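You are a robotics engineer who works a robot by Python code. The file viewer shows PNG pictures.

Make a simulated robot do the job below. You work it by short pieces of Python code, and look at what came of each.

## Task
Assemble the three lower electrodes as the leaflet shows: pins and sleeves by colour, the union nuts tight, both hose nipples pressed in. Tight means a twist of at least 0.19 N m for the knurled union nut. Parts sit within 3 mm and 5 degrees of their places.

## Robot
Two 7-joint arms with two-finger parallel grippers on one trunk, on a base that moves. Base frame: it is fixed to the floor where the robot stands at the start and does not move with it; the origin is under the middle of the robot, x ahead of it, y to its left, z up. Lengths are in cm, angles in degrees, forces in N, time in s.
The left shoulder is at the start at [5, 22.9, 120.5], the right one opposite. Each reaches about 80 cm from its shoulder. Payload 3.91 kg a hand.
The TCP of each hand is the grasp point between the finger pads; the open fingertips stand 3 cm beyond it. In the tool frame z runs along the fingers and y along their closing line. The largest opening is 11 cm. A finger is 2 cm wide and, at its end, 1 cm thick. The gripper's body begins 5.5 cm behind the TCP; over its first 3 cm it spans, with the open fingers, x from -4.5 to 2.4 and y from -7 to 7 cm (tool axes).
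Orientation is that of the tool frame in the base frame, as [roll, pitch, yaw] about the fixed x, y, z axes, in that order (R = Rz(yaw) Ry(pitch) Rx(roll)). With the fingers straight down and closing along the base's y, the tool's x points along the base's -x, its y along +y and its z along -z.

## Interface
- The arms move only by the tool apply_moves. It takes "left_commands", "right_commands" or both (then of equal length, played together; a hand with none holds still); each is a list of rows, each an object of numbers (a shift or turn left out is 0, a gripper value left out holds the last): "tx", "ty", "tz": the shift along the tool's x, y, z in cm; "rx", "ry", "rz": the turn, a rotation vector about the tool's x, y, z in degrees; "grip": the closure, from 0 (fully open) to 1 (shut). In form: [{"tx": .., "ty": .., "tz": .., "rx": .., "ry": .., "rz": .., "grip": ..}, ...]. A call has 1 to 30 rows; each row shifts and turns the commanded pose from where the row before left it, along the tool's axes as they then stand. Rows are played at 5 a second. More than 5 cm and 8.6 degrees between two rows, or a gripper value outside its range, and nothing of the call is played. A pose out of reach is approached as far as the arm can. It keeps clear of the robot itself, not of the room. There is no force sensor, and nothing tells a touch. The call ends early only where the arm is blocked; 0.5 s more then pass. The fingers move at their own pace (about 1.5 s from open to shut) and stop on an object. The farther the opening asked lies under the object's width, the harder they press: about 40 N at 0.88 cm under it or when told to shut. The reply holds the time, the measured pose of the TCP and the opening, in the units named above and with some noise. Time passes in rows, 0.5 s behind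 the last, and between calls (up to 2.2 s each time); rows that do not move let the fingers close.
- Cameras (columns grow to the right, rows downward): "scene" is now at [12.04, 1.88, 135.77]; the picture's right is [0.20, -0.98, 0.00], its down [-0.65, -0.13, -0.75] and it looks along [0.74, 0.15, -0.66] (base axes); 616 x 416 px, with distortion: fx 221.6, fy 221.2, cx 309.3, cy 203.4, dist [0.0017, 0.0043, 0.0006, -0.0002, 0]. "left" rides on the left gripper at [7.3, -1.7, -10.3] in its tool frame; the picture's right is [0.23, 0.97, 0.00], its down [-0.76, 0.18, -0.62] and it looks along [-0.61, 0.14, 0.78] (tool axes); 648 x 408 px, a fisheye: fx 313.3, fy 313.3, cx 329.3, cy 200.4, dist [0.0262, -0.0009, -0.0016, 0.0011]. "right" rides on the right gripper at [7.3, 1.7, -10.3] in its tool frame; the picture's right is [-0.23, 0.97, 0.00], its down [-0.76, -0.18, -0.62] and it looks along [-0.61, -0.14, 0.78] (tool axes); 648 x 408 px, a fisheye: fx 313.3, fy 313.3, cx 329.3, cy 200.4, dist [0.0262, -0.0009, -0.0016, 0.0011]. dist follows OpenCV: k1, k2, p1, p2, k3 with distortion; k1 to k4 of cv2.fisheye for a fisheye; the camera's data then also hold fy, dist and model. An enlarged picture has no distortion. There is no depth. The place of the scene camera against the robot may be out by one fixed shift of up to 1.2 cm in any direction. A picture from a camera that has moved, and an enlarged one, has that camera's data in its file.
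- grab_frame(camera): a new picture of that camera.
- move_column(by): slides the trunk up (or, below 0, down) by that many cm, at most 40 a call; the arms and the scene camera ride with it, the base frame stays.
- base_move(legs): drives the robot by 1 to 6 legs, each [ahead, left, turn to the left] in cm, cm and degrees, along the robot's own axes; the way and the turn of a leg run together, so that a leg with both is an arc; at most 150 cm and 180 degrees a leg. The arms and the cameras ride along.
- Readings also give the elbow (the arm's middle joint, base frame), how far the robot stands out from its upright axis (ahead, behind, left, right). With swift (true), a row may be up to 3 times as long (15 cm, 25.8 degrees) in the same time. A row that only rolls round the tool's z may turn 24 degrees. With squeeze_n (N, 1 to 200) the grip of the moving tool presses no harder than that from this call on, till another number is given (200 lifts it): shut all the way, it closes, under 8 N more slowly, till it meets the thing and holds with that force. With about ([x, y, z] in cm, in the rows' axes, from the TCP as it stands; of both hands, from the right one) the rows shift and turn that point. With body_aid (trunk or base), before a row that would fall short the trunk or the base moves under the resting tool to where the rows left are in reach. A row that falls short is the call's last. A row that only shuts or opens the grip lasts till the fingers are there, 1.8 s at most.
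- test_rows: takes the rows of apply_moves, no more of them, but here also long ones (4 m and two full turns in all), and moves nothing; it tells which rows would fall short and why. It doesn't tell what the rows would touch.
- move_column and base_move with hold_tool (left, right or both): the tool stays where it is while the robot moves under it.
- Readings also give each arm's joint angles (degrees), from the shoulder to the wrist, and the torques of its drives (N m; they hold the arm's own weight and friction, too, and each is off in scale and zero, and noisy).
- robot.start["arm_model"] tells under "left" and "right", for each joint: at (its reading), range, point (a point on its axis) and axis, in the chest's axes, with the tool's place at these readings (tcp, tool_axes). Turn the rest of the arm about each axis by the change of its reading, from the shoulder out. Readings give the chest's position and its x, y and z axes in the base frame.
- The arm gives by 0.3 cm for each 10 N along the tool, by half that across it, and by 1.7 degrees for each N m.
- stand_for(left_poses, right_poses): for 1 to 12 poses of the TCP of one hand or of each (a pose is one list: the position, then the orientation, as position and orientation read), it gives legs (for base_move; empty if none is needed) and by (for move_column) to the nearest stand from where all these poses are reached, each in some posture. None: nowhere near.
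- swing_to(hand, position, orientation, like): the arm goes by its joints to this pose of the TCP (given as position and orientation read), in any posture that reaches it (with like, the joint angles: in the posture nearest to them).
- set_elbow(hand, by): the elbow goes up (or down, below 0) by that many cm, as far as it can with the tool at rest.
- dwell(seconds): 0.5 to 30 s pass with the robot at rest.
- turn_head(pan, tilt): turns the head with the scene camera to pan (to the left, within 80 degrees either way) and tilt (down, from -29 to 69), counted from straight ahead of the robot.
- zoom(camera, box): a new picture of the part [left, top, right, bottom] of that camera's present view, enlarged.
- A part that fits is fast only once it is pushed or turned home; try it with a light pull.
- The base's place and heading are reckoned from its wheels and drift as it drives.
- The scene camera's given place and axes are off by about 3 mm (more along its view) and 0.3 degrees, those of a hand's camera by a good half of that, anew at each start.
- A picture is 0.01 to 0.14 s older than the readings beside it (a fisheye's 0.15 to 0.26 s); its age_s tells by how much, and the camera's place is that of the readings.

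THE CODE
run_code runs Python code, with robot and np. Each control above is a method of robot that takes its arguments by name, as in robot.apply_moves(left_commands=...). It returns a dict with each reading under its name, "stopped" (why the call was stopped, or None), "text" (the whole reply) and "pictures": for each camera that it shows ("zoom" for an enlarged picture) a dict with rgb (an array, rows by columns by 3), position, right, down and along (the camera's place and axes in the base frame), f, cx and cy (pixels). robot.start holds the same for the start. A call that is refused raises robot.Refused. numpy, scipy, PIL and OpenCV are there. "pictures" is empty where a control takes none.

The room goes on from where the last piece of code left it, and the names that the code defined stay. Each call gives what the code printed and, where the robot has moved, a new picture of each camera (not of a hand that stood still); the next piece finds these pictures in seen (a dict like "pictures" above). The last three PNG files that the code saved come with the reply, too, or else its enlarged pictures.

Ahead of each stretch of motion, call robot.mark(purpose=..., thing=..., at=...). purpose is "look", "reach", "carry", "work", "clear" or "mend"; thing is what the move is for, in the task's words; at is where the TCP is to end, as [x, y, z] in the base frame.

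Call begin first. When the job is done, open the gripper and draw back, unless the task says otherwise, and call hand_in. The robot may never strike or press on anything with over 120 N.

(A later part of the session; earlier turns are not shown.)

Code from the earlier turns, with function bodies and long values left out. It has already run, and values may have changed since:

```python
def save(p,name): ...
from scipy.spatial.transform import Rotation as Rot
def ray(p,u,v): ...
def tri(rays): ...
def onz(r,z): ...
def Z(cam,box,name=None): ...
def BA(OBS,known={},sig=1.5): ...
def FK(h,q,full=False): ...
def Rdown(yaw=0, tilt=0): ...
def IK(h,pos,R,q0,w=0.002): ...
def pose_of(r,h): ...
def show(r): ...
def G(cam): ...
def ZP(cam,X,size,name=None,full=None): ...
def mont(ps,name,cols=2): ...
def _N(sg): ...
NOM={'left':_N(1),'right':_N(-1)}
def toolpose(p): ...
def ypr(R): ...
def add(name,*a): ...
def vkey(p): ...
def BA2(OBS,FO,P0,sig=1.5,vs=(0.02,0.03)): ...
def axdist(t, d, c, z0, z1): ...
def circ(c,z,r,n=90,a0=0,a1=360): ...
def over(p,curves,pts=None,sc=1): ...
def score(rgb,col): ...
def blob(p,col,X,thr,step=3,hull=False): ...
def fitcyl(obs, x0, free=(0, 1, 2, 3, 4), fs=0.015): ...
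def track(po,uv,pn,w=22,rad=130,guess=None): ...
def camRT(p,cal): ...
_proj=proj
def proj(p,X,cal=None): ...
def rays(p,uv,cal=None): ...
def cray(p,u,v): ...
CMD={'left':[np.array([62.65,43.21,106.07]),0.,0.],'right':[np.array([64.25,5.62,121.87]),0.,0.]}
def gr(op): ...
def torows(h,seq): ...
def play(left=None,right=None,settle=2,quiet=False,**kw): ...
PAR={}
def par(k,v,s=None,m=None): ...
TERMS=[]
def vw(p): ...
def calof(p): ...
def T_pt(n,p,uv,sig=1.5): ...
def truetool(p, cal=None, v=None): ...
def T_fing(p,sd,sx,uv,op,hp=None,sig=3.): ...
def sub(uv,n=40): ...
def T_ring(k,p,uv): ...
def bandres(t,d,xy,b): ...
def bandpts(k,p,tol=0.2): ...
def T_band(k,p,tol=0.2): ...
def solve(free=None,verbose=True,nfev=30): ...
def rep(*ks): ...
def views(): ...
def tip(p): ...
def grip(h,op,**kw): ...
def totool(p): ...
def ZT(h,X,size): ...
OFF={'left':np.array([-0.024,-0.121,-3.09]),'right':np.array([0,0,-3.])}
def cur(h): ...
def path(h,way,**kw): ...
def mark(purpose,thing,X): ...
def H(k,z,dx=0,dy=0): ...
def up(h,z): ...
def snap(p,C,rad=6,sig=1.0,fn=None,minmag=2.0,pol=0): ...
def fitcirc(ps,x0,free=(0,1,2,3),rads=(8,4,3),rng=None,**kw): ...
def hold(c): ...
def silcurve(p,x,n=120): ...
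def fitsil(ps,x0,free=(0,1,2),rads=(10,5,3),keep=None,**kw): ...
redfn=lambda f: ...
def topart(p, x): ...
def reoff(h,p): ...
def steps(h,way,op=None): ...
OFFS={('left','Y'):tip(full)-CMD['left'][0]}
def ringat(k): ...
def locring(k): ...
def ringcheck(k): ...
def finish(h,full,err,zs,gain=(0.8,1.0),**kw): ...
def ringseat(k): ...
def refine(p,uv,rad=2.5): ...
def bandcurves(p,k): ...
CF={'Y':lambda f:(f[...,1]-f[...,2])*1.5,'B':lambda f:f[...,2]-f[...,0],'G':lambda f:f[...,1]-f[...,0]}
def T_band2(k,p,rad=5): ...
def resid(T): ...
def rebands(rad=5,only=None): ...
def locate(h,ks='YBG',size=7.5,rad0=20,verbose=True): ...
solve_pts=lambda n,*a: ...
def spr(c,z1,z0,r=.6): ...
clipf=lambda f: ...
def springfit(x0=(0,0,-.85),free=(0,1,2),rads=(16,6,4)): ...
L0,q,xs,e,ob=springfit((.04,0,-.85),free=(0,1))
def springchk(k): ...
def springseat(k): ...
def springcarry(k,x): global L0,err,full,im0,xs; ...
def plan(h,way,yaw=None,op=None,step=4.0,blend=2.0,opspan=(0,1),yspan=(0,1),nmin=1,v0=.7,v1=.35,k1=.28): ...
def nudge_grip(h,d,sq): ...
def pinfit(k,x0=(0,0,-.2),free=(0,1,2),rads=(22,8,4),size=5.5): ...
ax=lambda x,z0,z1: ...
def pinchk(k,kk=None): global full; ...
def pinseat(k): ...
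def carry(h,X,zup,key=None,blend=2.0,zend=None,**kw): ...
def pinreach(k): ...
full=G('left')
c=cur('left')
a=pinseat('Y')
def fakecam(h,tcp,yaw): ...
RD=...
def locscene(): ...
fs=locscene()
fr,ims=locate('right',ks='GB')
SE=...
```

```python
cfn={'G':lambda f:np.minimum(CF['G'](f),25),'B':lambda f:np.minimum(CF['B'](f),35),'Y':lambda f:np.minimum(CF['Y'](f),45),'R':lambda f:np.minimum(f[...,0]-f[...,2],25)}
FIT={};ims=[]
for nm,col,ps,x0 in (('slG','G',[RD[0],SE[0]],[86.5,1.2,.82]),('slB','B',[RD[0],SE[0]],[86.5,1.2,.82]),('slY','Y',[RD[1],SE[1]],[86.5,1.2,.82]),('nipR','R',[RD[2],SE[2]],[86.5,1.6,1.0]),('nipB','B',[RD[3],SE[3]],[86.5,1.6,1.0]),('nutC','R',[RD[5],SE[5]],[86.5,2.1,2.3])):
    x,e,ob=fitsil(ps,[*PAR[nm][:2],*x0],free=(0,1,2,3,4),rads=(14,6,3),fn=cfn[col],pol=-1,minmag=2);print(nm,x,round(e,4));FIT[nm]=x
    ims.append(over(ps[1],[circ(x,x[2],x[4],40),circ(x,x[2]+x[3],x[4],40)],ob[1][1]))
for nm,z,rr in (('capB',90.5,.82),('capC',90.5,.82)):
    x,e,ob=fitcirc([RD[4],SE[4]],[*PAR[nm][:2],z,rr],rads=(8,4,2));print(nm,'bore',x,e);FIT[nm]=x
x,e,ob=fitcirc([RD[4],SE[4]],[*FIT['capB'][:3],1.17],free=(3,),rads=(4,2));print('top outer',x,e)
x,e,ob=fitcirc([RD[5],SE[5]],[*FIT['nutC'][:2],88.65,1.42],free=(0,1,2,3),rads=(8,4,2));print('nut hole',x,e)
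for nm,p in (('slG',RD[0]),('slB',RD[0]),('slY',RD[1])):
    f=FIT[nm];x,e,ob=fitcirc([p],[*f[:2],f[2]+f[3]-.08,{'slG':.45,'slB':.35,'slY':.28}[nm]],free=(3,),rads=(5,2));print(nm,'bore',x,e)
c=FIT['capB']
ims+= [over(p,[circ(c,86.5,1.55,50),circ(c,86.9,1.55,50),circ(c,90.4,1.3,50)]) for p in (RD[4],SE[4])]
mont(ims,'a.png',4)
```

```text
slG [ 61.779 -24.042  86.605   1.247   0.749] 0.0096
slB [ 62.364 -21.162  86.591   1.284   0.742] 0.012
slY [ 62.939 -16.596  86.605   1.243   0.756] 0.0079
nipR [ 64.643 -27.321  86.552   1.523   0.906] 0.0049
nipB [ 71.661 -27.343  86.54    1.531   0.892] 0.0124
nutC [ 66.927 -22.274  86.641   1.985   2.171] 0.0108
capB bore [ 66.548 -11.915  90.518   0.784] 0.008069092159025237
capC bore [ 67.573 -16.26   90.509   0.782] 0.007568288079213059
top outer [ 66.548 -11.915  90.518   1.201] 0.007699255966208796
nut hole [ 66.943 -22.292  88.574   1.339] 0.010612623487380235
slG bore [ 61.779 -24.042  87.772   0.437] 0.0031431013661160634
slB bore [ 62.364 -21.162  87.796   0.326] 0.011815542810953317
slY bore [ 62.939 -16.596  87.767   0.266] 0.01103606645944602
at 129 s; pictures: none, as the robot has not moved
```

View /workdir/runs/start0/a.png

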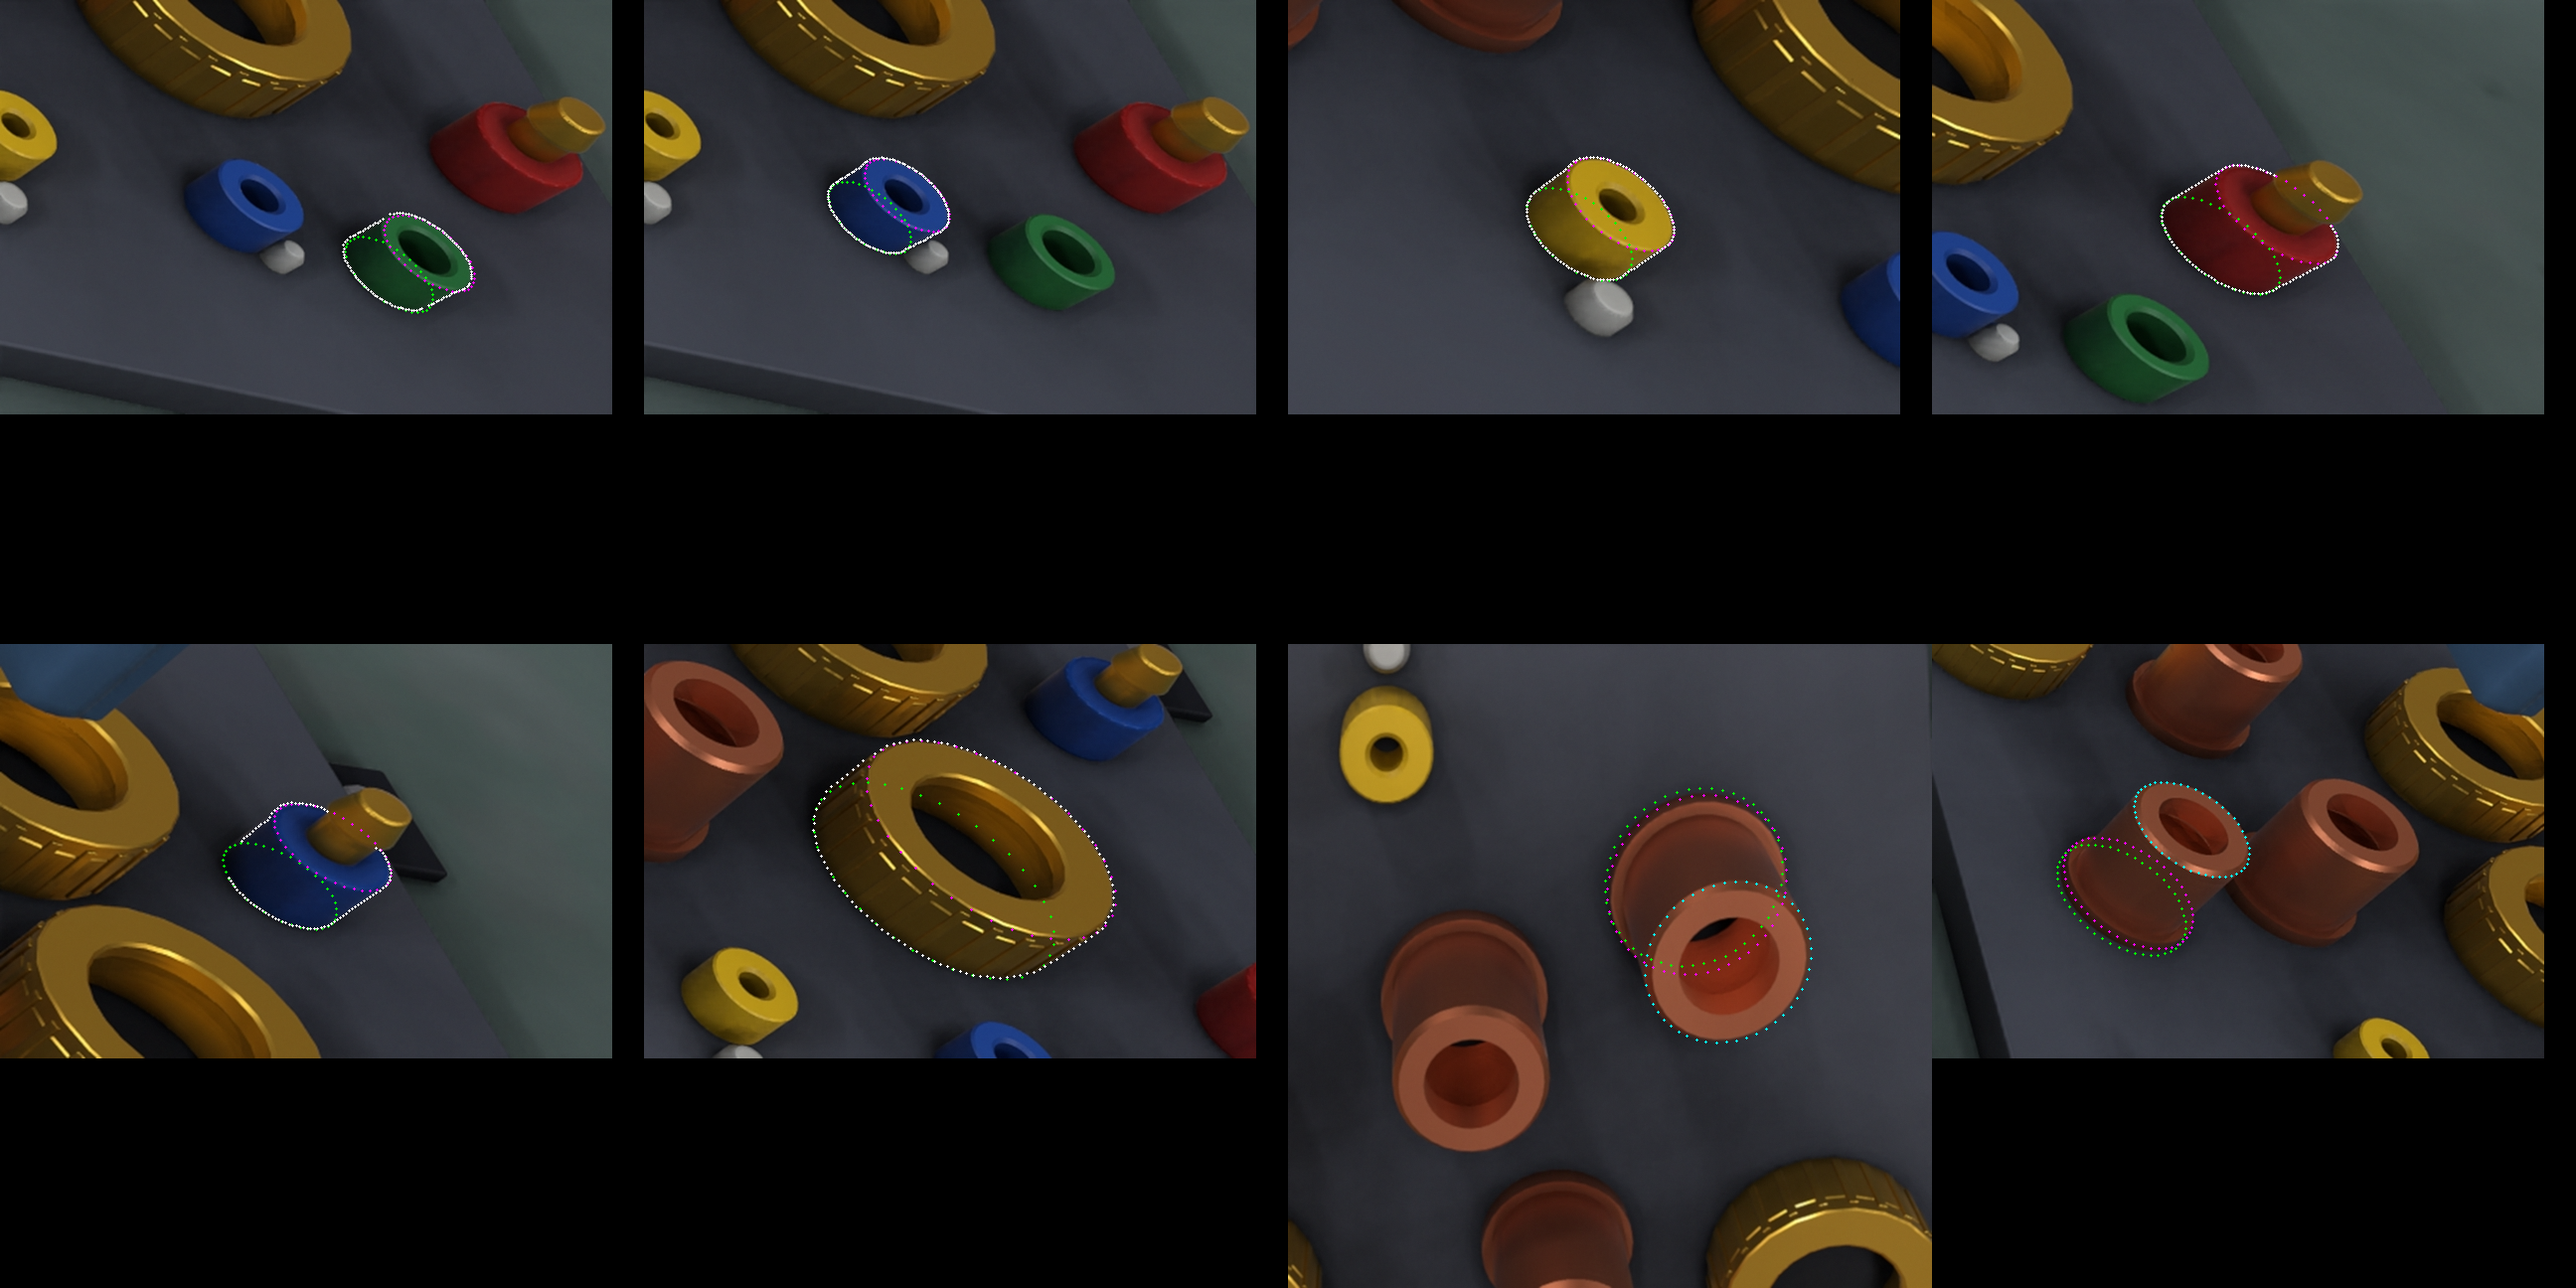

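```python
pgB=onz(cray(RD[0],393,245),87.2);pgY=onz(cray(RD[1],322,177),87.2);print(pgB,pgY)
OB={'slG':(*FIT['slG'][:2],.75,87.85),'slB':(*FIT['slB'][:2],.75,87.85),'slY':(*FIT['slY'][:2],.75,87.85),'pegB':(*pgB[:2],.28,87.25),'pegY':(*pgY[:2],.38,87.25),'peg0':(pgY[0],pgY[1]+5.5,.22,87.25),
'nipR':(64.63,-27.31,.9,89.5),'nipB':(71.62,-27.3,.9,89.5),'capA':(72.95,-15.45,1.47,90.5),'capB':(*FIT['capB'][:2],1.47,90.5),'capC':(*FIT['capC'][:2],1.47,90.5),'nutA':(74.56,-10.43,2.18,88.6),'nutB':(72.35,-22.34,2.18,88.6),'nutC':(66.93,-22.28,2.18,88.6)}
def clear(k,yaw,op,ztip,gone=(),dx=0):
    c=np.array(OB[k][:2]);R=Rot.from_euler('z',yaw,degrees=True).as_matrix()[:2,:2];best=(9,None)
    for n,(x,y,r,zt) in OB.items():
        if n==k or n in gone or zt<ztip-.1: continue
        if n.startswith('cap') and ztip>87.1: r=1.3
        d=R.T@(np.array([x,y])-c)-[dx,0];th=1.05 if zt<ztip+2.4 else 1.65
        dd=np.hypot(max(abs(d[0])-1.02,0),max(abs(d[1])-(op/2+th),0))-r
        if dd<best[0]: best=(dd,n)
    return round(float(best[0]),2),best[1]
for k,gone in (('slY',()),('slB',('slY',)),('slG',('slY',)),('slB',('slY','slG')),('slG',('slY','slB'))):
    print(k,gone,[(y,)+clear(k,y,2.3,86.95,gone) for y in range(10,-131,-10)])
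```

```text
[ 61.562 -21.779  87.2  ] [ 61.551 -16.27   87.2  ]
slY () [(10, -0.09, 'pegY'), (0, -0.01, 'pegY'), (-10, 0.02, 'pegY'), (-20, 0.02, 'pegY'), (-30, -0.04, 'pegY'), (-40, -0.13, 'pegY'), (-50, -0.26, 'pegY'), (-60, -0.38, 'pegY'), (-70, -0.38, 'pegY'), (-80, -0.38, 'pegY'), (-90, -0.38, 'pegY'), (-100, -0.38, 'pegY'), (-110, -0.38, 'pegY'), (-120, -0.38, 'pegY'), (-130, -0.38, 'pegY')]
slB ('slY',) [(10, -0.28, 'pegB'), (0, -0.28, 'pegB'), (-10, -0.28, 'pegB'), (-20, -0.28, 'pegB'), (-30, -0.28, 'pegB'), (-40, -0.28, 'pegB'), (-50, -0.28, 'pegB'), (-60, -0.28, 'pegB'), (-70, -0.28, 'pegB'), (-80, -0.28, 'pegB'), (-90, -0.28, 'pegB'), (-100, -0.28, 'pegB'), (-110, -0.28, 'pegB'), (-120, -0.28, 'pegB'), (-130, -0.28, 'pegB')]
slG ('slY',) [(10, -0.21, 'pegB'), (0, -0.22, 'pegB'), (-10, -0.28, 'pegB'), (-20, -0.28, 'pegB'), (-30, -0.16, 'slB'), (-40, -0.21, 'slB'), (-50, 0.07, 'slB'), (-60, 0.43, 'slB'), (-70, 0.74, 'slB'), (-80, 0.96, 'slB'), (-90, 0.86, 'nutC'), (-100, 0.85, 'nutC'), (-110, 0.57, 'nipR'), (-120, 0.46, 'nipR'), (-130, 0.29, 'pegB')]
slB ('slY', 'slG') [(10, -0.28, 'pegB'), (0, -0.28, 'pegB'), (-10, -0.28, 'pegB'), (-20, -0.28, 'pegB'), (-30, -0.28, 'pegB'), (-40, -0.28, 'pegB'), (-50, -0.28, 'pegB'), (-60, -0.28, 'pegB'), (-70, -0.28, 'pegB'), (-80, -0.28, 'pegB'), (-90, -0.28, 'pegB'), (-100, -0.28, 'pegB'), (-110, -0.28, 'pegB'), (-120, -0.28, 'pegB'), (-130, -0.28, 'pegB')]
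slG ('slY', 'slB') [(10, -0.21, 'pegB'), (0, -0.22, 'pegB'), (-10, -0.28, 'pegB'), (-20, -0.28, 'pegB'), (-30, 0.02, 'pegB'), (-40, 0.32, 'pegB'), (-50, 0.57, 'pegB'), (-60, 0.77, 'pegB'), (-70, 0.9, 'pegB'), (-80, 0.97, 'pegB'), (-90, 0.86, 'nutC'), (-100, 0.85, 'nutC'), (-110, 0.57, 'nipR'), (-120, 0.46, 'nipR'), (-130, 0.29, 'pegB')]
at 129 s; pictures: none, as the robot has not moved
```

```python
print(tri([cray(RD[0],393,245),cray(SE[0],293,257)]),tri([cray(RD[1],322,177),cray(SE[1],327,307)]))
OFF['right']=tip(fr)-CMD['right'][0];OFFS['right','tray']=OFF['right'].copy();print(OFF)
sl=path('left',[up('left',102),[60,50,104]],yaw=-22,yspan=(.3,1),blend=2.5,v1=1.2,k1=.5)
X=np.r_[FIT['slY'][:2],88.9]
sr=path('right',[X],op=2.6,opspan=(0,.6),step=1.3)
print(len(sl),len(sr))
mark('reach','sleeve',np.r_[X[:2],87.35])
r=play(sl,sr)
def slvfit(k,x0,free=(0,1,2),rads=(22,8,4),size=4.5,dim=(1.245,.752)):
    Lx=ZT('right',[0,0,x0[2]/2+.2],size);q=totool(Lx)
    x,e,ob=fitsil([q],[*x0,*dim],free=free,rads=rads,fn=cfn[k],pol=-1,minmag=2);print('part in hand',x,round(e,4),len(ob[0][1]))
    return Lx,q,x,over(q,[circ(x,x[2],x[4],40),circ(x,x[2]+x[3],x[4],40)],ob[0][1])
Lx,q,x,im=slvfit('Y',(0,0,-2.3),size=5.5)
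mont([im,ZT('right',[0,0,0],6),ZP('scene',[62.9,-16.6,88.5],8)],'a.png',3)
```

```text
(array([ 61.586, -21.839,  86.994]), [0.021544188717758095, 0.021544188717767147]) (array([ 61.536, -16.286,  87.135]), [0.030214000581778307, 0.030214000581787352])
{'left': array([-0.107, -0.027, -3.018]), 'right': array([-0.002,  0.112, -2.918])}
11 14
left t 132.3 cmd [ 60.107  50.027 107.018] -22.0 read [60.09, 50.18, 106.88] [-179.8, 0.0, 158.1] cam [ 60.178  50.096 106.949] [-0.04  0.17  0.11] open 2.99 q [103.0, 79.1, -93.4, 121.0, 97.1, -96.7, 20.5] tq [7.47, -2.78, 5.28, -0.15, -0.06, 0.02, -0.01] chest [24.16, 15.76, 120.56]
right t 132.3 cmd [ 62.941 -16.707  91.818] 0.0 read [63.15, -16.73, 91.78] [180.0, -0.3, 179.8] cam [ 63.108 -16.613  91.747] [-0.03  0.11 -0.07] open 2.6 q [102.7, 67.3, -124.1, 113.6, -94.5, 67.7, -134.2] tq [8.53, -1.64, 5.74, 0.34, -0.02, 0.0, 0.0] chest [24.16, 15.76, 120.56]
part in hand [-0.021  0.088 -2.331  1.245  0.752] 0.0033 120
at 132 s; pictures: scene, right, left, a.png
```

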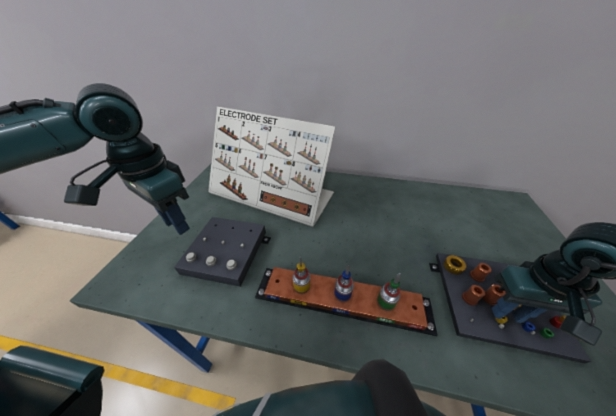

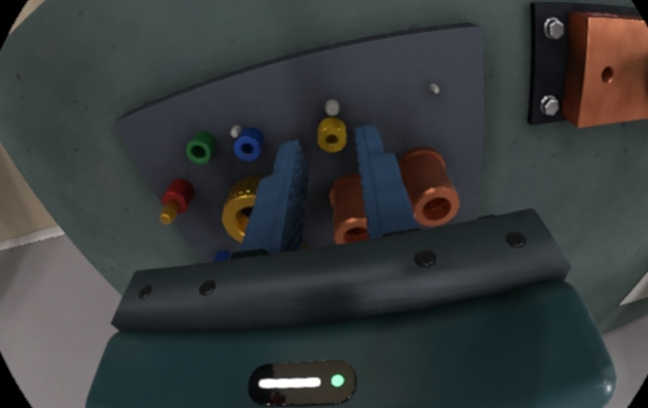

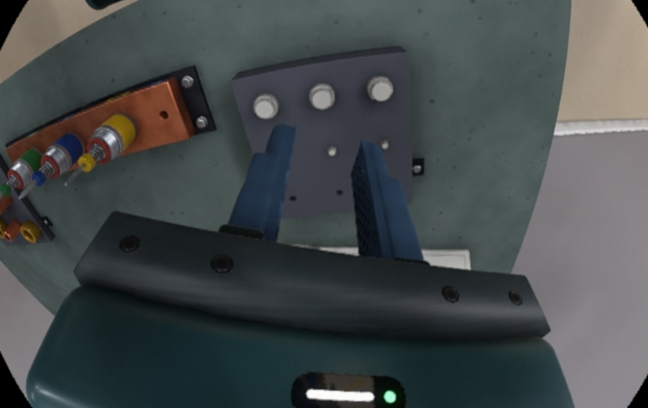

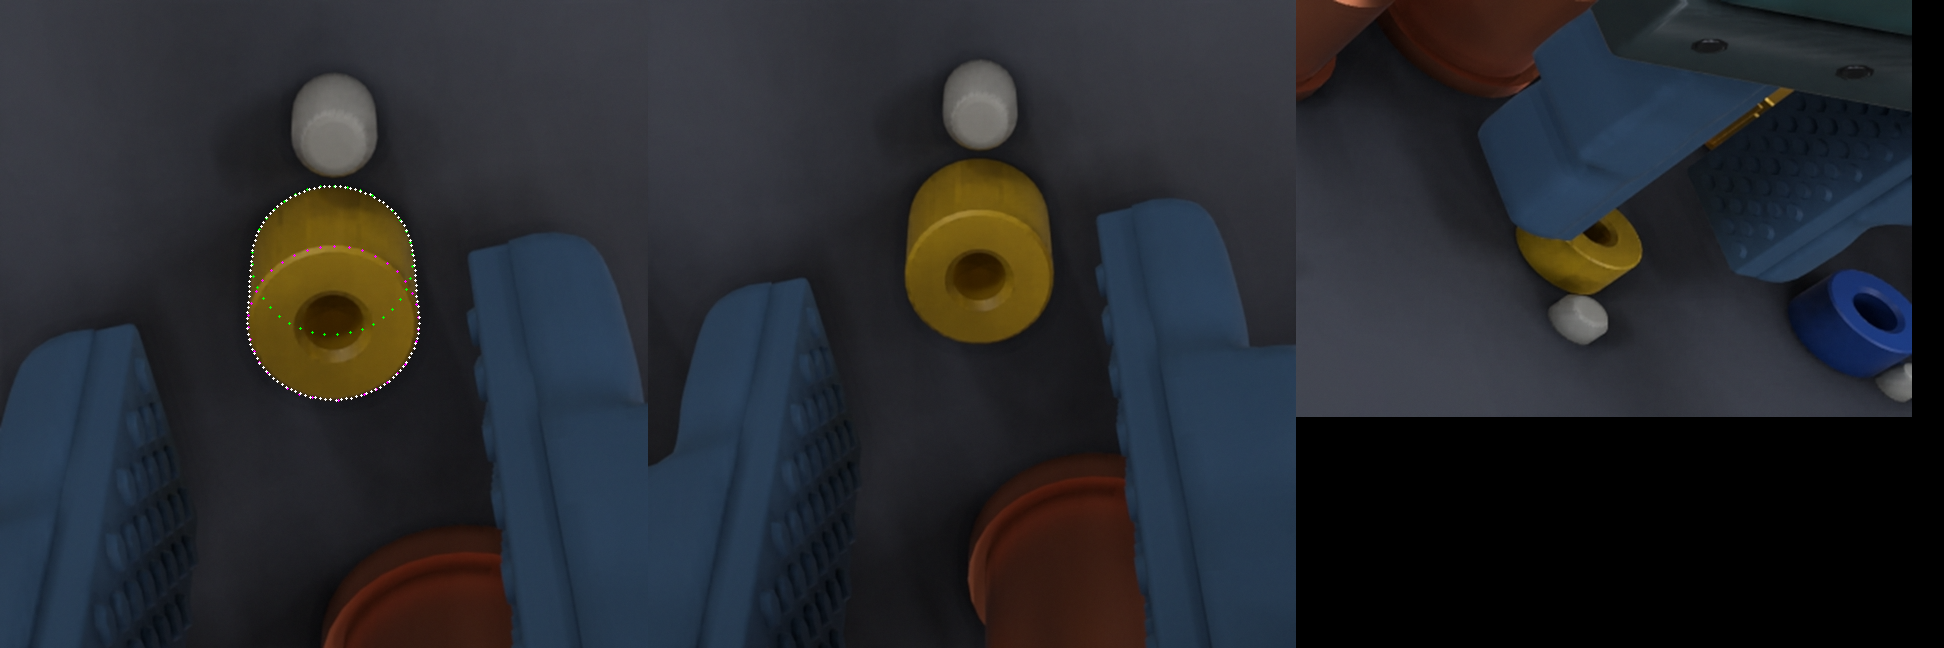

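```python
fr=G('right');pF=ZT('right',[0,0,0],6)
T_fing(pF,-1,1,(158,279),2.6);T_fing(pF,1,1,(449,215),2.6)
RE=[Z('right',[530,5,625,125]),ZP('right',[62.1,-22.6,87.5],7,full=fr),ZP('right',[64.6,-27.3,88.5],6,full=fr),ZP('right',[66.5,-11.9,89],7,full=fr)]
t,R=truetool(fr)
mont([over(pF,[np.array([t+R@[sx*.98,sy*1.37,3] for sx in(1,-1) for sy in(1,-1)])])]+[over(p,[np.array([PAR[k] for k in ('OUT','boltFR','boltBR','barFR','barBR','slG','slB','nipR','capB')])]) for p in RE],'a.png',3)
```

```text
at 132 s; pictures: a.png
```

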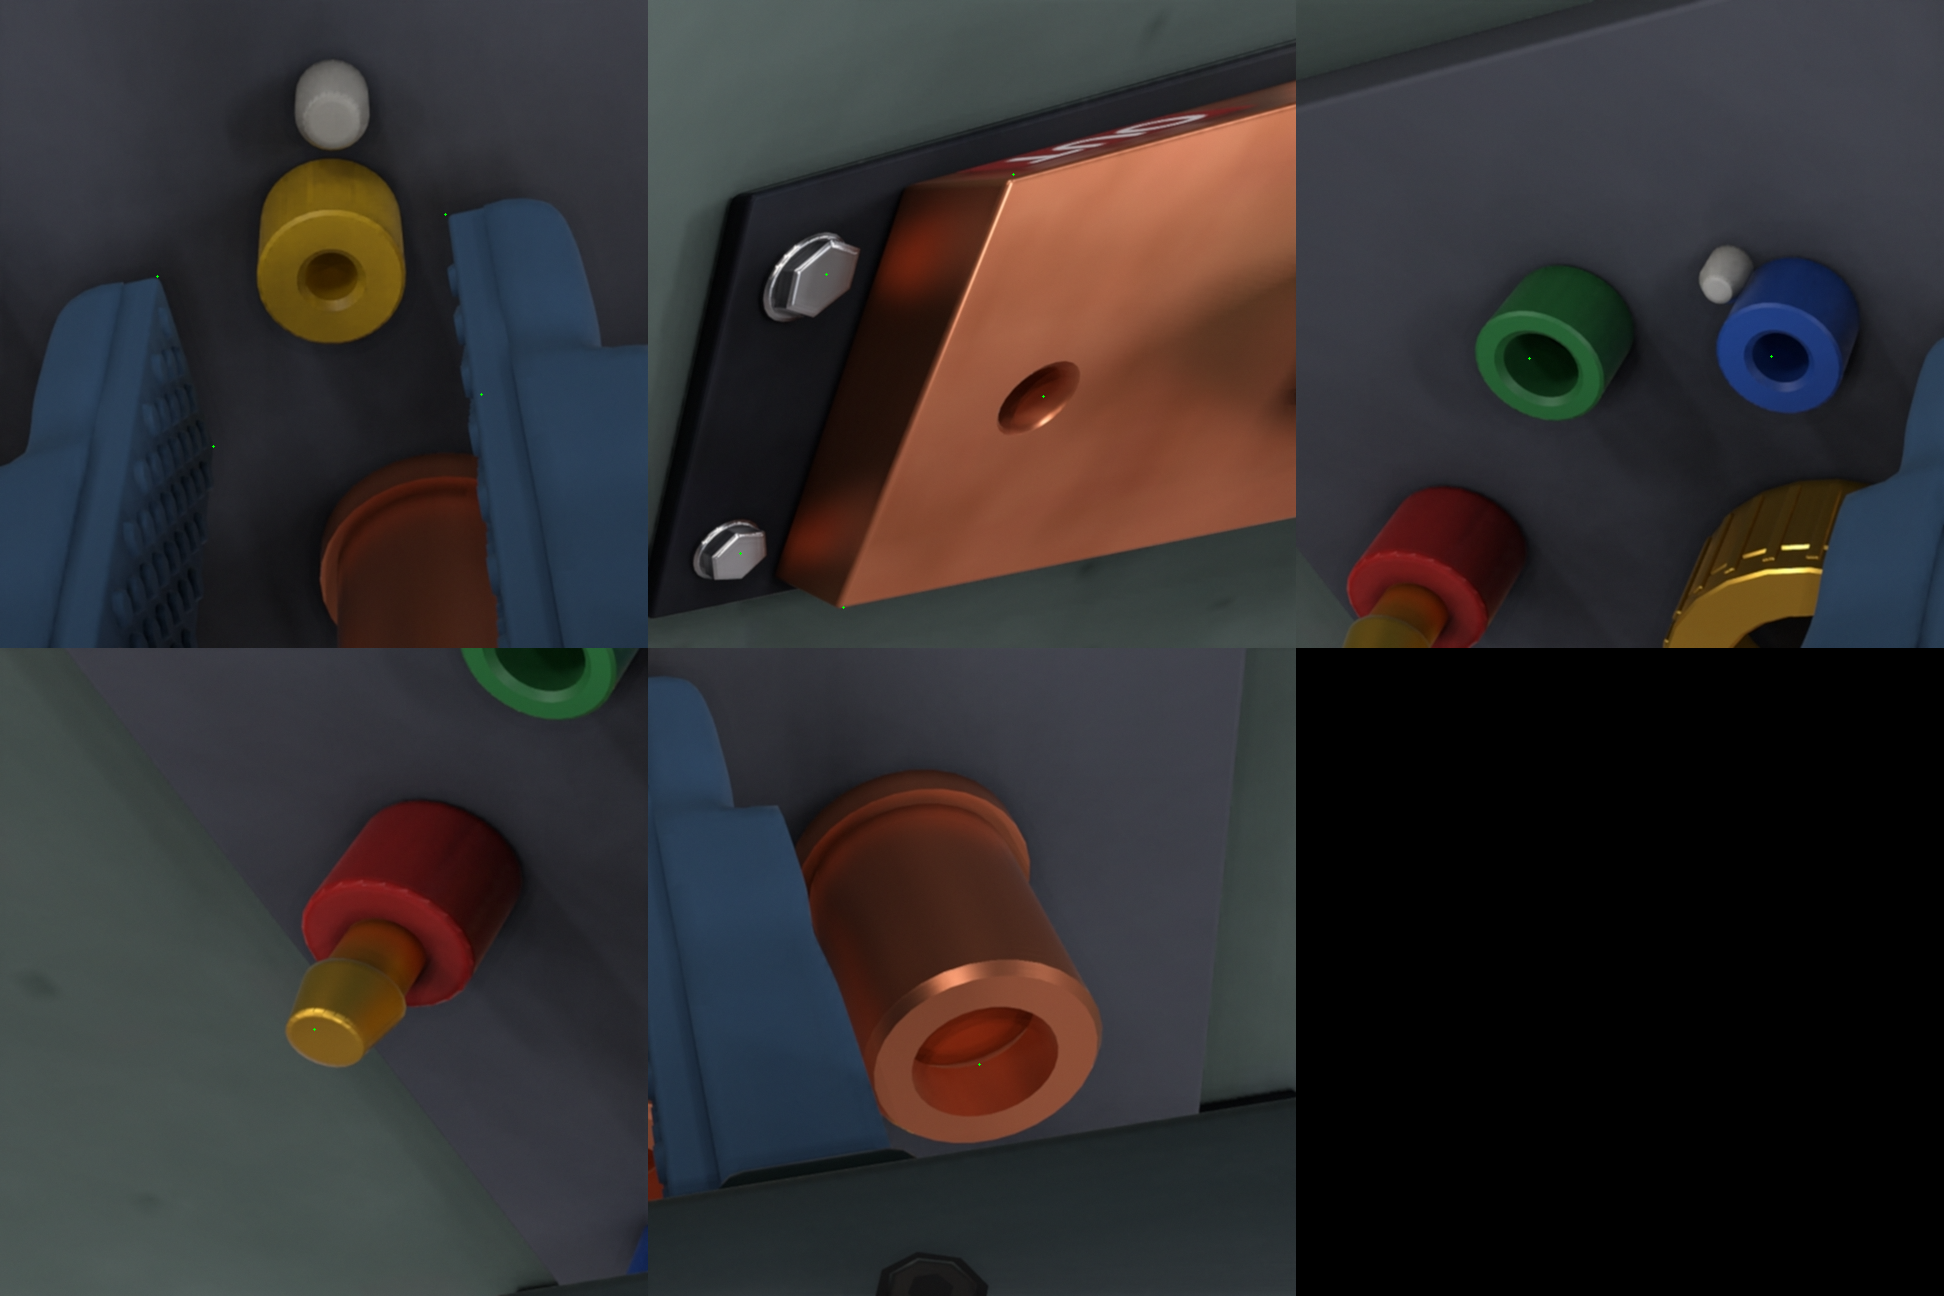

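```python
for k,p,uv in (('OUT',RE[0],(391,397)),('boltFR',RE[0],(178,278)),('boltBR',RE[0],(91,555)),('barFR',RE[0],(363,181)),('barBR',RE[0],(193,607)),('slG',RE[1],(244,366)),('slB',RE[1],(483,357)),('nipR',RE[2],(324,391)),('capB',RE[3],(337,413)),('slY',pF,(332,279))): T_pt(k,p,uv,2.)
FIXED={'band','hY','hB','hG','left','ringdim','ring1','ring2','ring3'}
def gsolve():
    ks=[k for k in dict.fromkeys(k for T in TERMS for k in T[0]) if k not in FIXED and not(isinstance(k,tuple) and k[0]=='left')]
    solve(ks)
gsolve();rep('right','scene','fing',vkey(fr),'slY','slB','slG','nipR','capB','OUT');print(tip(fr),cur('right'))
Lx,q,x,im=slvfit('Y',(0,0,-2.3),size=5.5)
for k,kk in (('slG','G'),('slB','B')):
    xx,e,ob=fitsil([RE[1]],[*PAR[k][:2],86.6,1.245,.752],free=(0,1,2),rads=(14,6,3),fn=cfn[kk],pol=-1,minmag=2);print(k,xx,e)
    xx,e,ob=fitsil([RE[1],RD[0],SE[0]],[*PAR[k][:2],86.6,1.245,.752],free=(0,1,2,3,4),rads=(14,6,3),fn=cfn[kk],pol=-1,minmag=2);print(k,xx,e);FIT[k]=xx
xx,e,ob=fitsil([pF,RD[1],SE[1]],[*PAR['slY'][:2],86.6,1.245,.752],free=(0,1,2,3,4),rads=(14,6,3),fn=cfn['Y'],pol=-1,minmag=2);print(xx,e);FIT['slY']=xx
```

```text
its 11 median |r| 0.28587002749909474
right [-0.086 -0.099 -0.289 -0.18  -0.058  0.018] +- [0.014 0.02  0.026 0.06  0.038 0.032]
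scene [-0.745 -0.428 -0.007  0.046 -0.356  0.053] +- [0.043 0.048 0.034 0.051 0.04  0.034]
fing [-0.023  0.073  0.002] +- [0.007 0.008 0.013]
('right', 55.88, -14.88, 102.09) [-0.073 -0.027 -0.07   0.018 -0.016  0.047] +- [0.026 0.024 0.03  0.057 0.053 0.048]
slY [ 62.934 -16.575  87.779] +- [0.026 0.021 0.064]
slB [ 62.349 -21.136  87.79 ] +- [0.028 0.033 0.072]
slG [ 61.776 -24.001  87.756] +- [0.028 0.042 0.074]
nipR [ 64.613 -27.299  89.525] +- [0.036 0.051 0.068]
capB [ 66.514 -11.901  90.5  ] +- [0.035 0.019 0.054]
OUT [61.54   0.743 87.434] +- [0.019 0.022 0.04 ]
[ 63.017 -16.672  88.783] [ 62.939 -16.596  88.9  ]
part in hand [-0.037  0.088 -2.308  1.245  0.752] 0.0035 120
slG [ 61.852 -24.073  86.421   1.245   0.752] 0.002071935743694797
slG [ 61.775 -23.973  86.664   1.26    0.743] 0.008859829064439717
slB [ 62.394 -21.173  86.479   1.245   0.752] 0.0024520703502465824
slB [ 62.338 -21.121  86.653   1.27    0.747] 0.007451003692621305
[ 62.918 -16.572  86.642   1.246   0.754] 0.005193315120341491
at 132 s; pictures: 627_zoom.png
```

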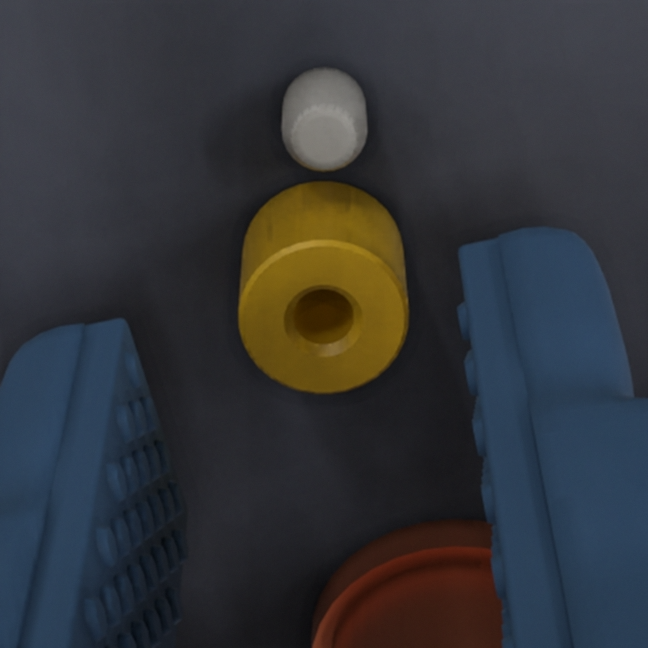

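```python
SD_={}
for k,kk,p in (('slY','Y',Lx),('slG','G',RE[1]),('slB','B',RE[1])):
    xx,e,ob=fitsil([p],[*PAR[k][:2],86.58,1.23,.748],free=(0,1,3,4),rads=(10,4),fn=cfn[kk],pol=-1,minmag=2);print(k,xx,e);SD_[kk]=tuple(xx[3:]);FIT[k]=xx
reoff('right',fr);OFFS['right','tray']=OFF['right'].copy();print(OFF['right'])
r=play(right=path('right',[np.r_[FIT['slY'][:2]+[.05,0],87.28]]))
Lx,q,x,im=slvfit('Y',(-.05,0,-.7),dim=SD_['Y'])
mont([im,Lx],'a.png')
```

```text
slY [ 62.939 -16.577  86.58    1.197   0.754] 0.0010866773734363733
slG [ 61.789 -23.982  86.58    1.231   0.745] 0.0020600804195581857
slB [ 62.353 -21.137  86.58    1.226   0.75 ] 0.0028490304900065655
[ 0.076  0.035 -3.035]
right t 133.6 cmd [ 62.913 -16.611  90.315] 0.0 read [63.14, -16.55, 90.27] [180.0, -0.3, 179.8] cam [ 62.76  -16.626  90.305] [-0.1   0.22  0.01] open 2.6 q [100.5, 66.4, -124.5, 112.7, -95.8, 65.6, -133.6] tq [9.14, -1.15, 5.67, 0.71, 0.0, 0.0, -0.01] chest [24.16, 15.76, 120.56]
part in hand [-0.022  0.009 -0.734  1.197  0.754] 0.0019 120
at 134 s; pictures: scene, right, a.png
```

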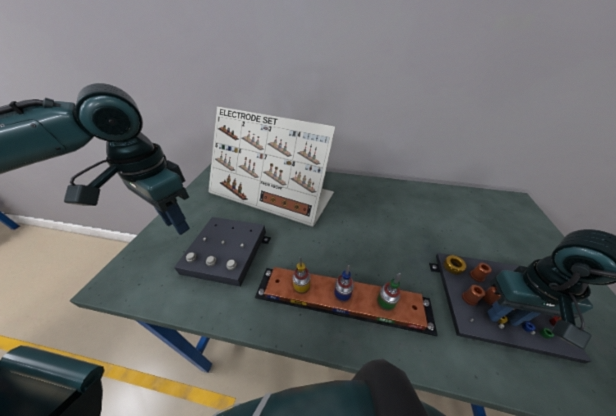

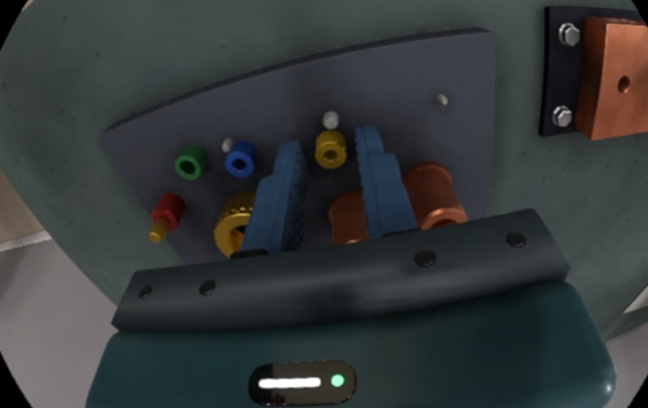

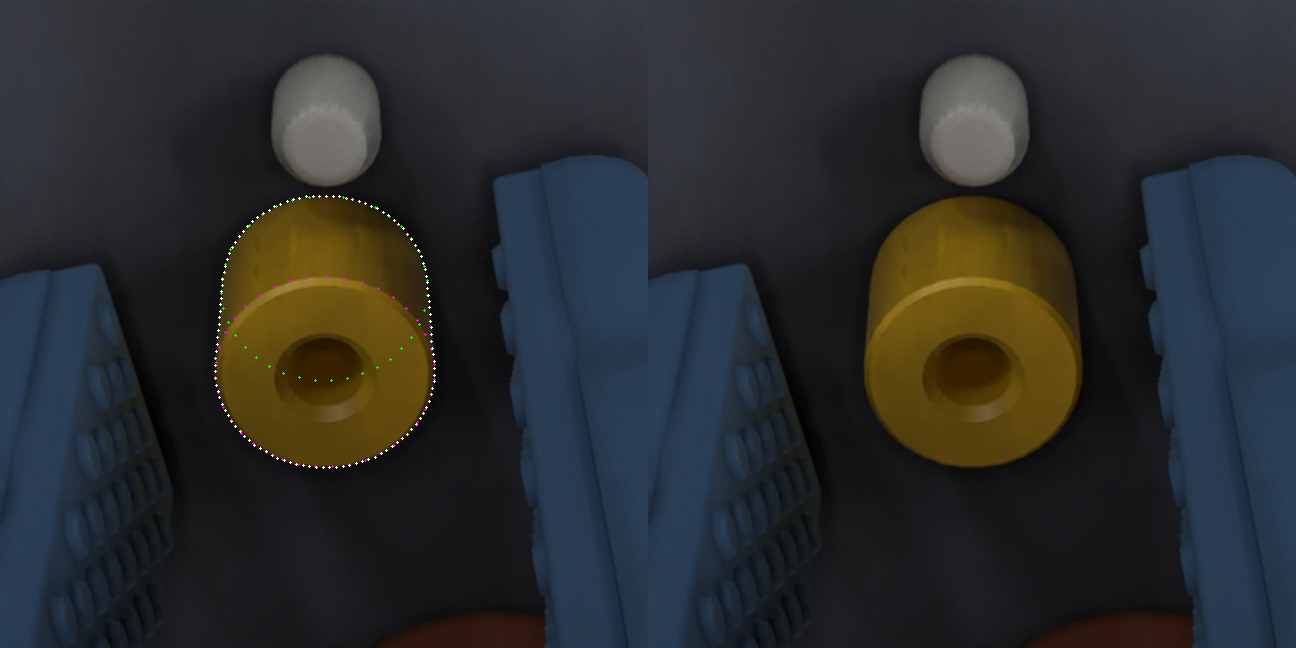

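```python
def rcarry(X,z0,ztop,key=None,via=True,**kw):
    # from the right tray to a holder: up, over the pins, down
    c=cur('right');w0=up('right',z0)-OFF['right']
    if key is not None: OFF['right']=OFFS.get(('right',key),OFFS.get(('right','Y'),OFF['right'])).copy()
    way=[w0+OFF['right']]
    if X[1]>9: f=(0.5-c[1])/(X[1]-c[1]);way.append([c[0]+(X[0]-c[0])*f,0.5,ztop])
    return path('right',way+[[X[0],X[1],ztop],X],blend=kw.pop('blend',2.5),**kw)
def rback(X,ztop,z1,key='tray',**kw):
    c=cur('right');w0=up('right',ztop)-OFF['right'];OFF['right']=OFFS['right',key].copy()
    way=[w0+OFF['right']]
    if c[1]>9: f=(1.5-c[1])/(X[1]-c[1]);way.append([c[0]+(X[0]-c[0])*f,1.5,ztop])
    return path('right',way+[[X[0],X[1],z1],X],blend=kw.pop('blend',1.6),**kw)
def slvchk(k,top=True):
    global full
    full,ims=locate('right')
    Lx=ZT('right',[0,0,-1.0],6);q=totool(Lx)
    Xb=topart(full,xs);print('foot',Xb,'err',Xb[:2]-PAR['h'+k])
    mont([over(Lx,[circ(Xb,Xb[2],.75,40),circ(topart(full,xs+[0,0,1.2,0,0]),Xb[2]+1.2,.75,40),H(k,98.98),circ(PAR['h'+k],95.68,.85,40)]),Lx,ZP('scene',H(k,min(99,Xb[2])),7)],'a.png',3);return Xb[:2]-PAR['h'+k]
nudge_grip('right',[0,0,0],10)
Lx,q,xs,im0=slvfit('Y',(-.03,0,-.72),free=(0,1),dim=SD_['Y'],rads=(8,4))
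mark('carry','sleeve',H('Y',96.45))
r=play(right=rcarry(H('Y',100.3,-xs[0],0),95,102.5,'Y'),settle=2)
err=slvchk('Y')
```

```text
opening 1.45
part in hand [-0.048  0.002 -0.72   1.197  0.754] 0.0026 93
right t 139.9 cmd [ 61.434  25.664 103.335] 0.0 read [61.63, 25.81, 103.4] [180.0, -0.3, 179.8] cam [ 61.538  25.7   103.35 ] [ 0.04  0.15 -0.15] open 1.45 q [107.6, -3.5, -104.6, 88.9, -71.3, 75.4, -92.3] tq [11.93, 2.49, 6.12, -1.7, 0.02, 0.01, 0.0] chest [24.04, 15.81, 120.44]
tip [ 61.549  25.707 100.326] expected [ 61.51   25.699 100.3  ] diff [0.039 0.007 0.026] tilt [-0.04  0.16 -0.02] [('Y', 49, 0.005), ('B', 50, 0.003), ('G', 50, 0.003)]
foot [61.499 25.708 99.606] err [0.037 0.008]
at 140 s; pictures: scene, right, a.png
```

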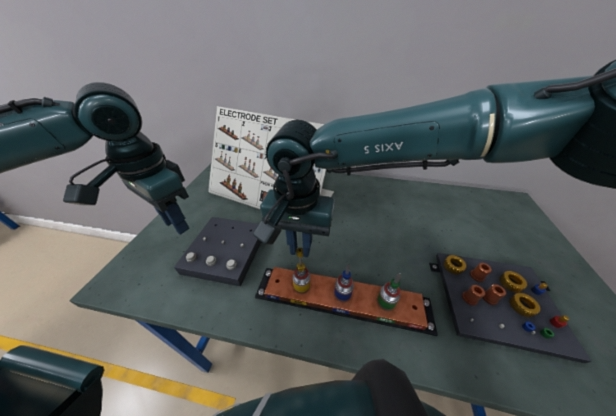

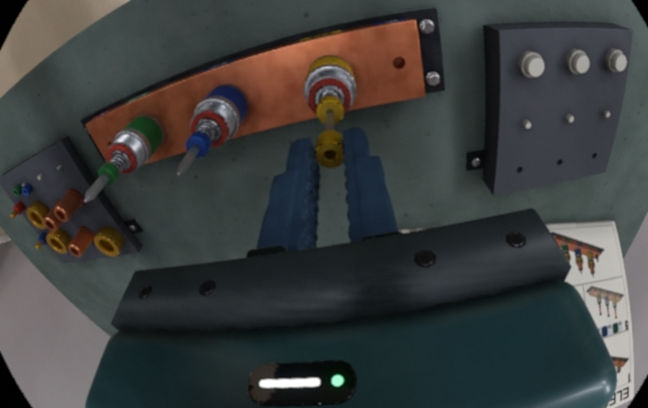

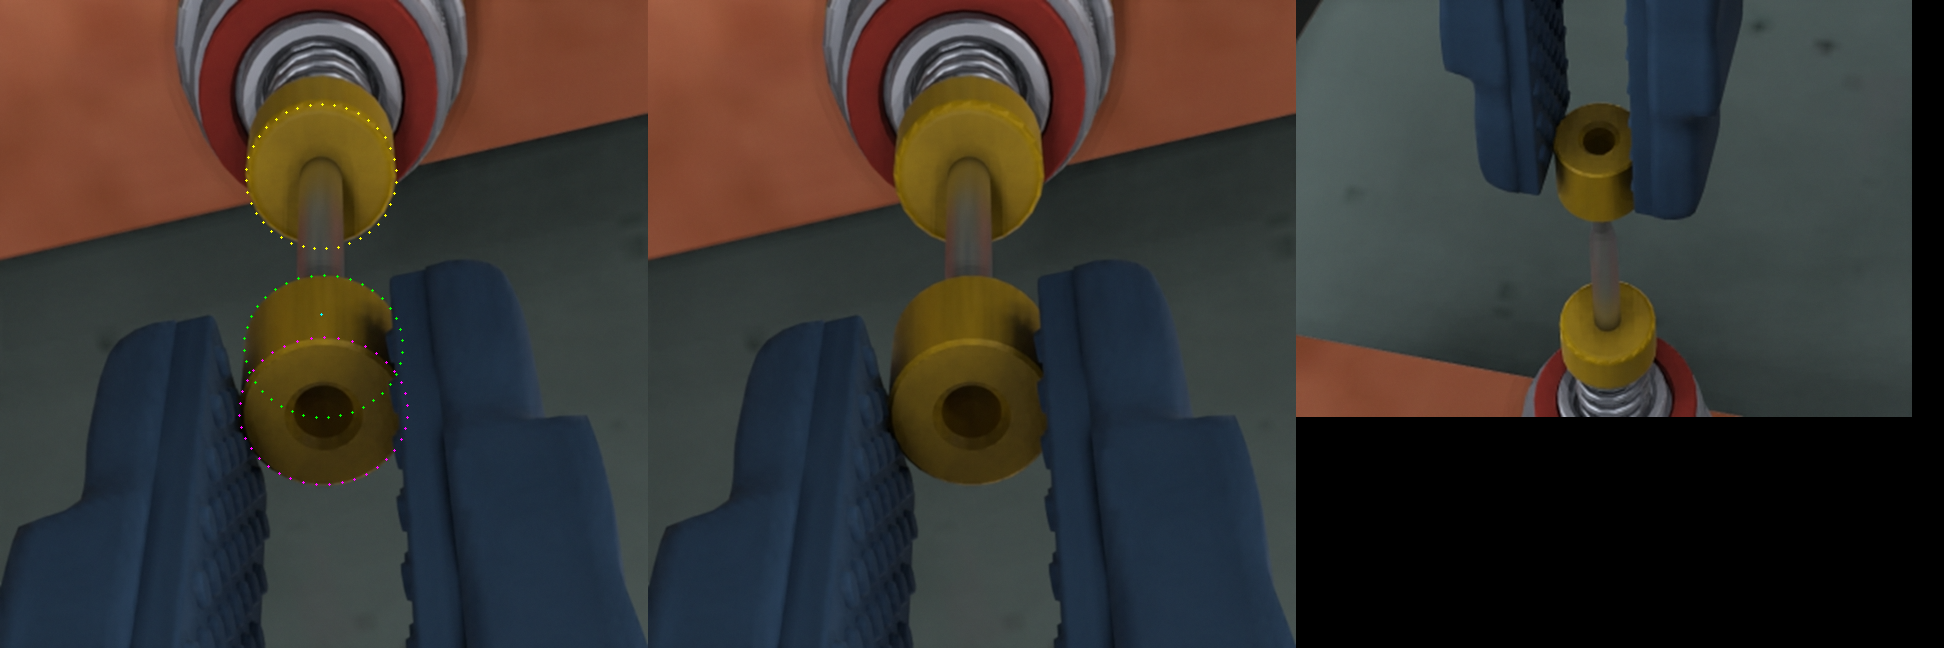

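```python
def slide(k,full,z1,dxy=(0,0),step=.55,first=.35):
    reoff('right',full);c=cur('right');t,R=truetool(full)
    xy=PAR['h'+k]+dxy-(topart(full,xs)[:2]-c[:2])
    zs=[c[2]-first];n=int(np.ceil((zs[0]-z1)/step));zs+=list(np.linspace(zs[0],z1+.15,n+1)[1:])+[z1]
    return play(right=steps('right',[np.r_[xy,z] for z in zs]))
r=slide('Y',full,96.5,(-.01,0))
err=slvchk('Y')
```

```text
right t 142.2 cmd [61.387 25.656 99.509] 0.0 read [61.5, 25.77, 99.52] [180.0, -0.3, 179.8] cam [61.355 25.712 99.505] [-0.06  0.29 -0.05] open 1.45 q [104.0, -4.4, -107.8, 88.9, -74.7, 72.0, -91.4] tq [12.23, 2.24, 5.92, -1.34, -0.03, -0.03, -0.01] chest [24.04, 15.81, 120.44]
tip [61.572 25.683 96.484] expected [61.502 25.698 96.5  ] diff [ 0.07  -0.016 -0.016] tilt [-0.1   0.22 -0.07] [('Y', 49, 0.003), ('B', 50, 0.003), ('G', 50, 0.003)]
foot [61.521 25.683 95.765] err [ 0.059 -0.016]
at 142 s; pictures: scene, right, a.png
```

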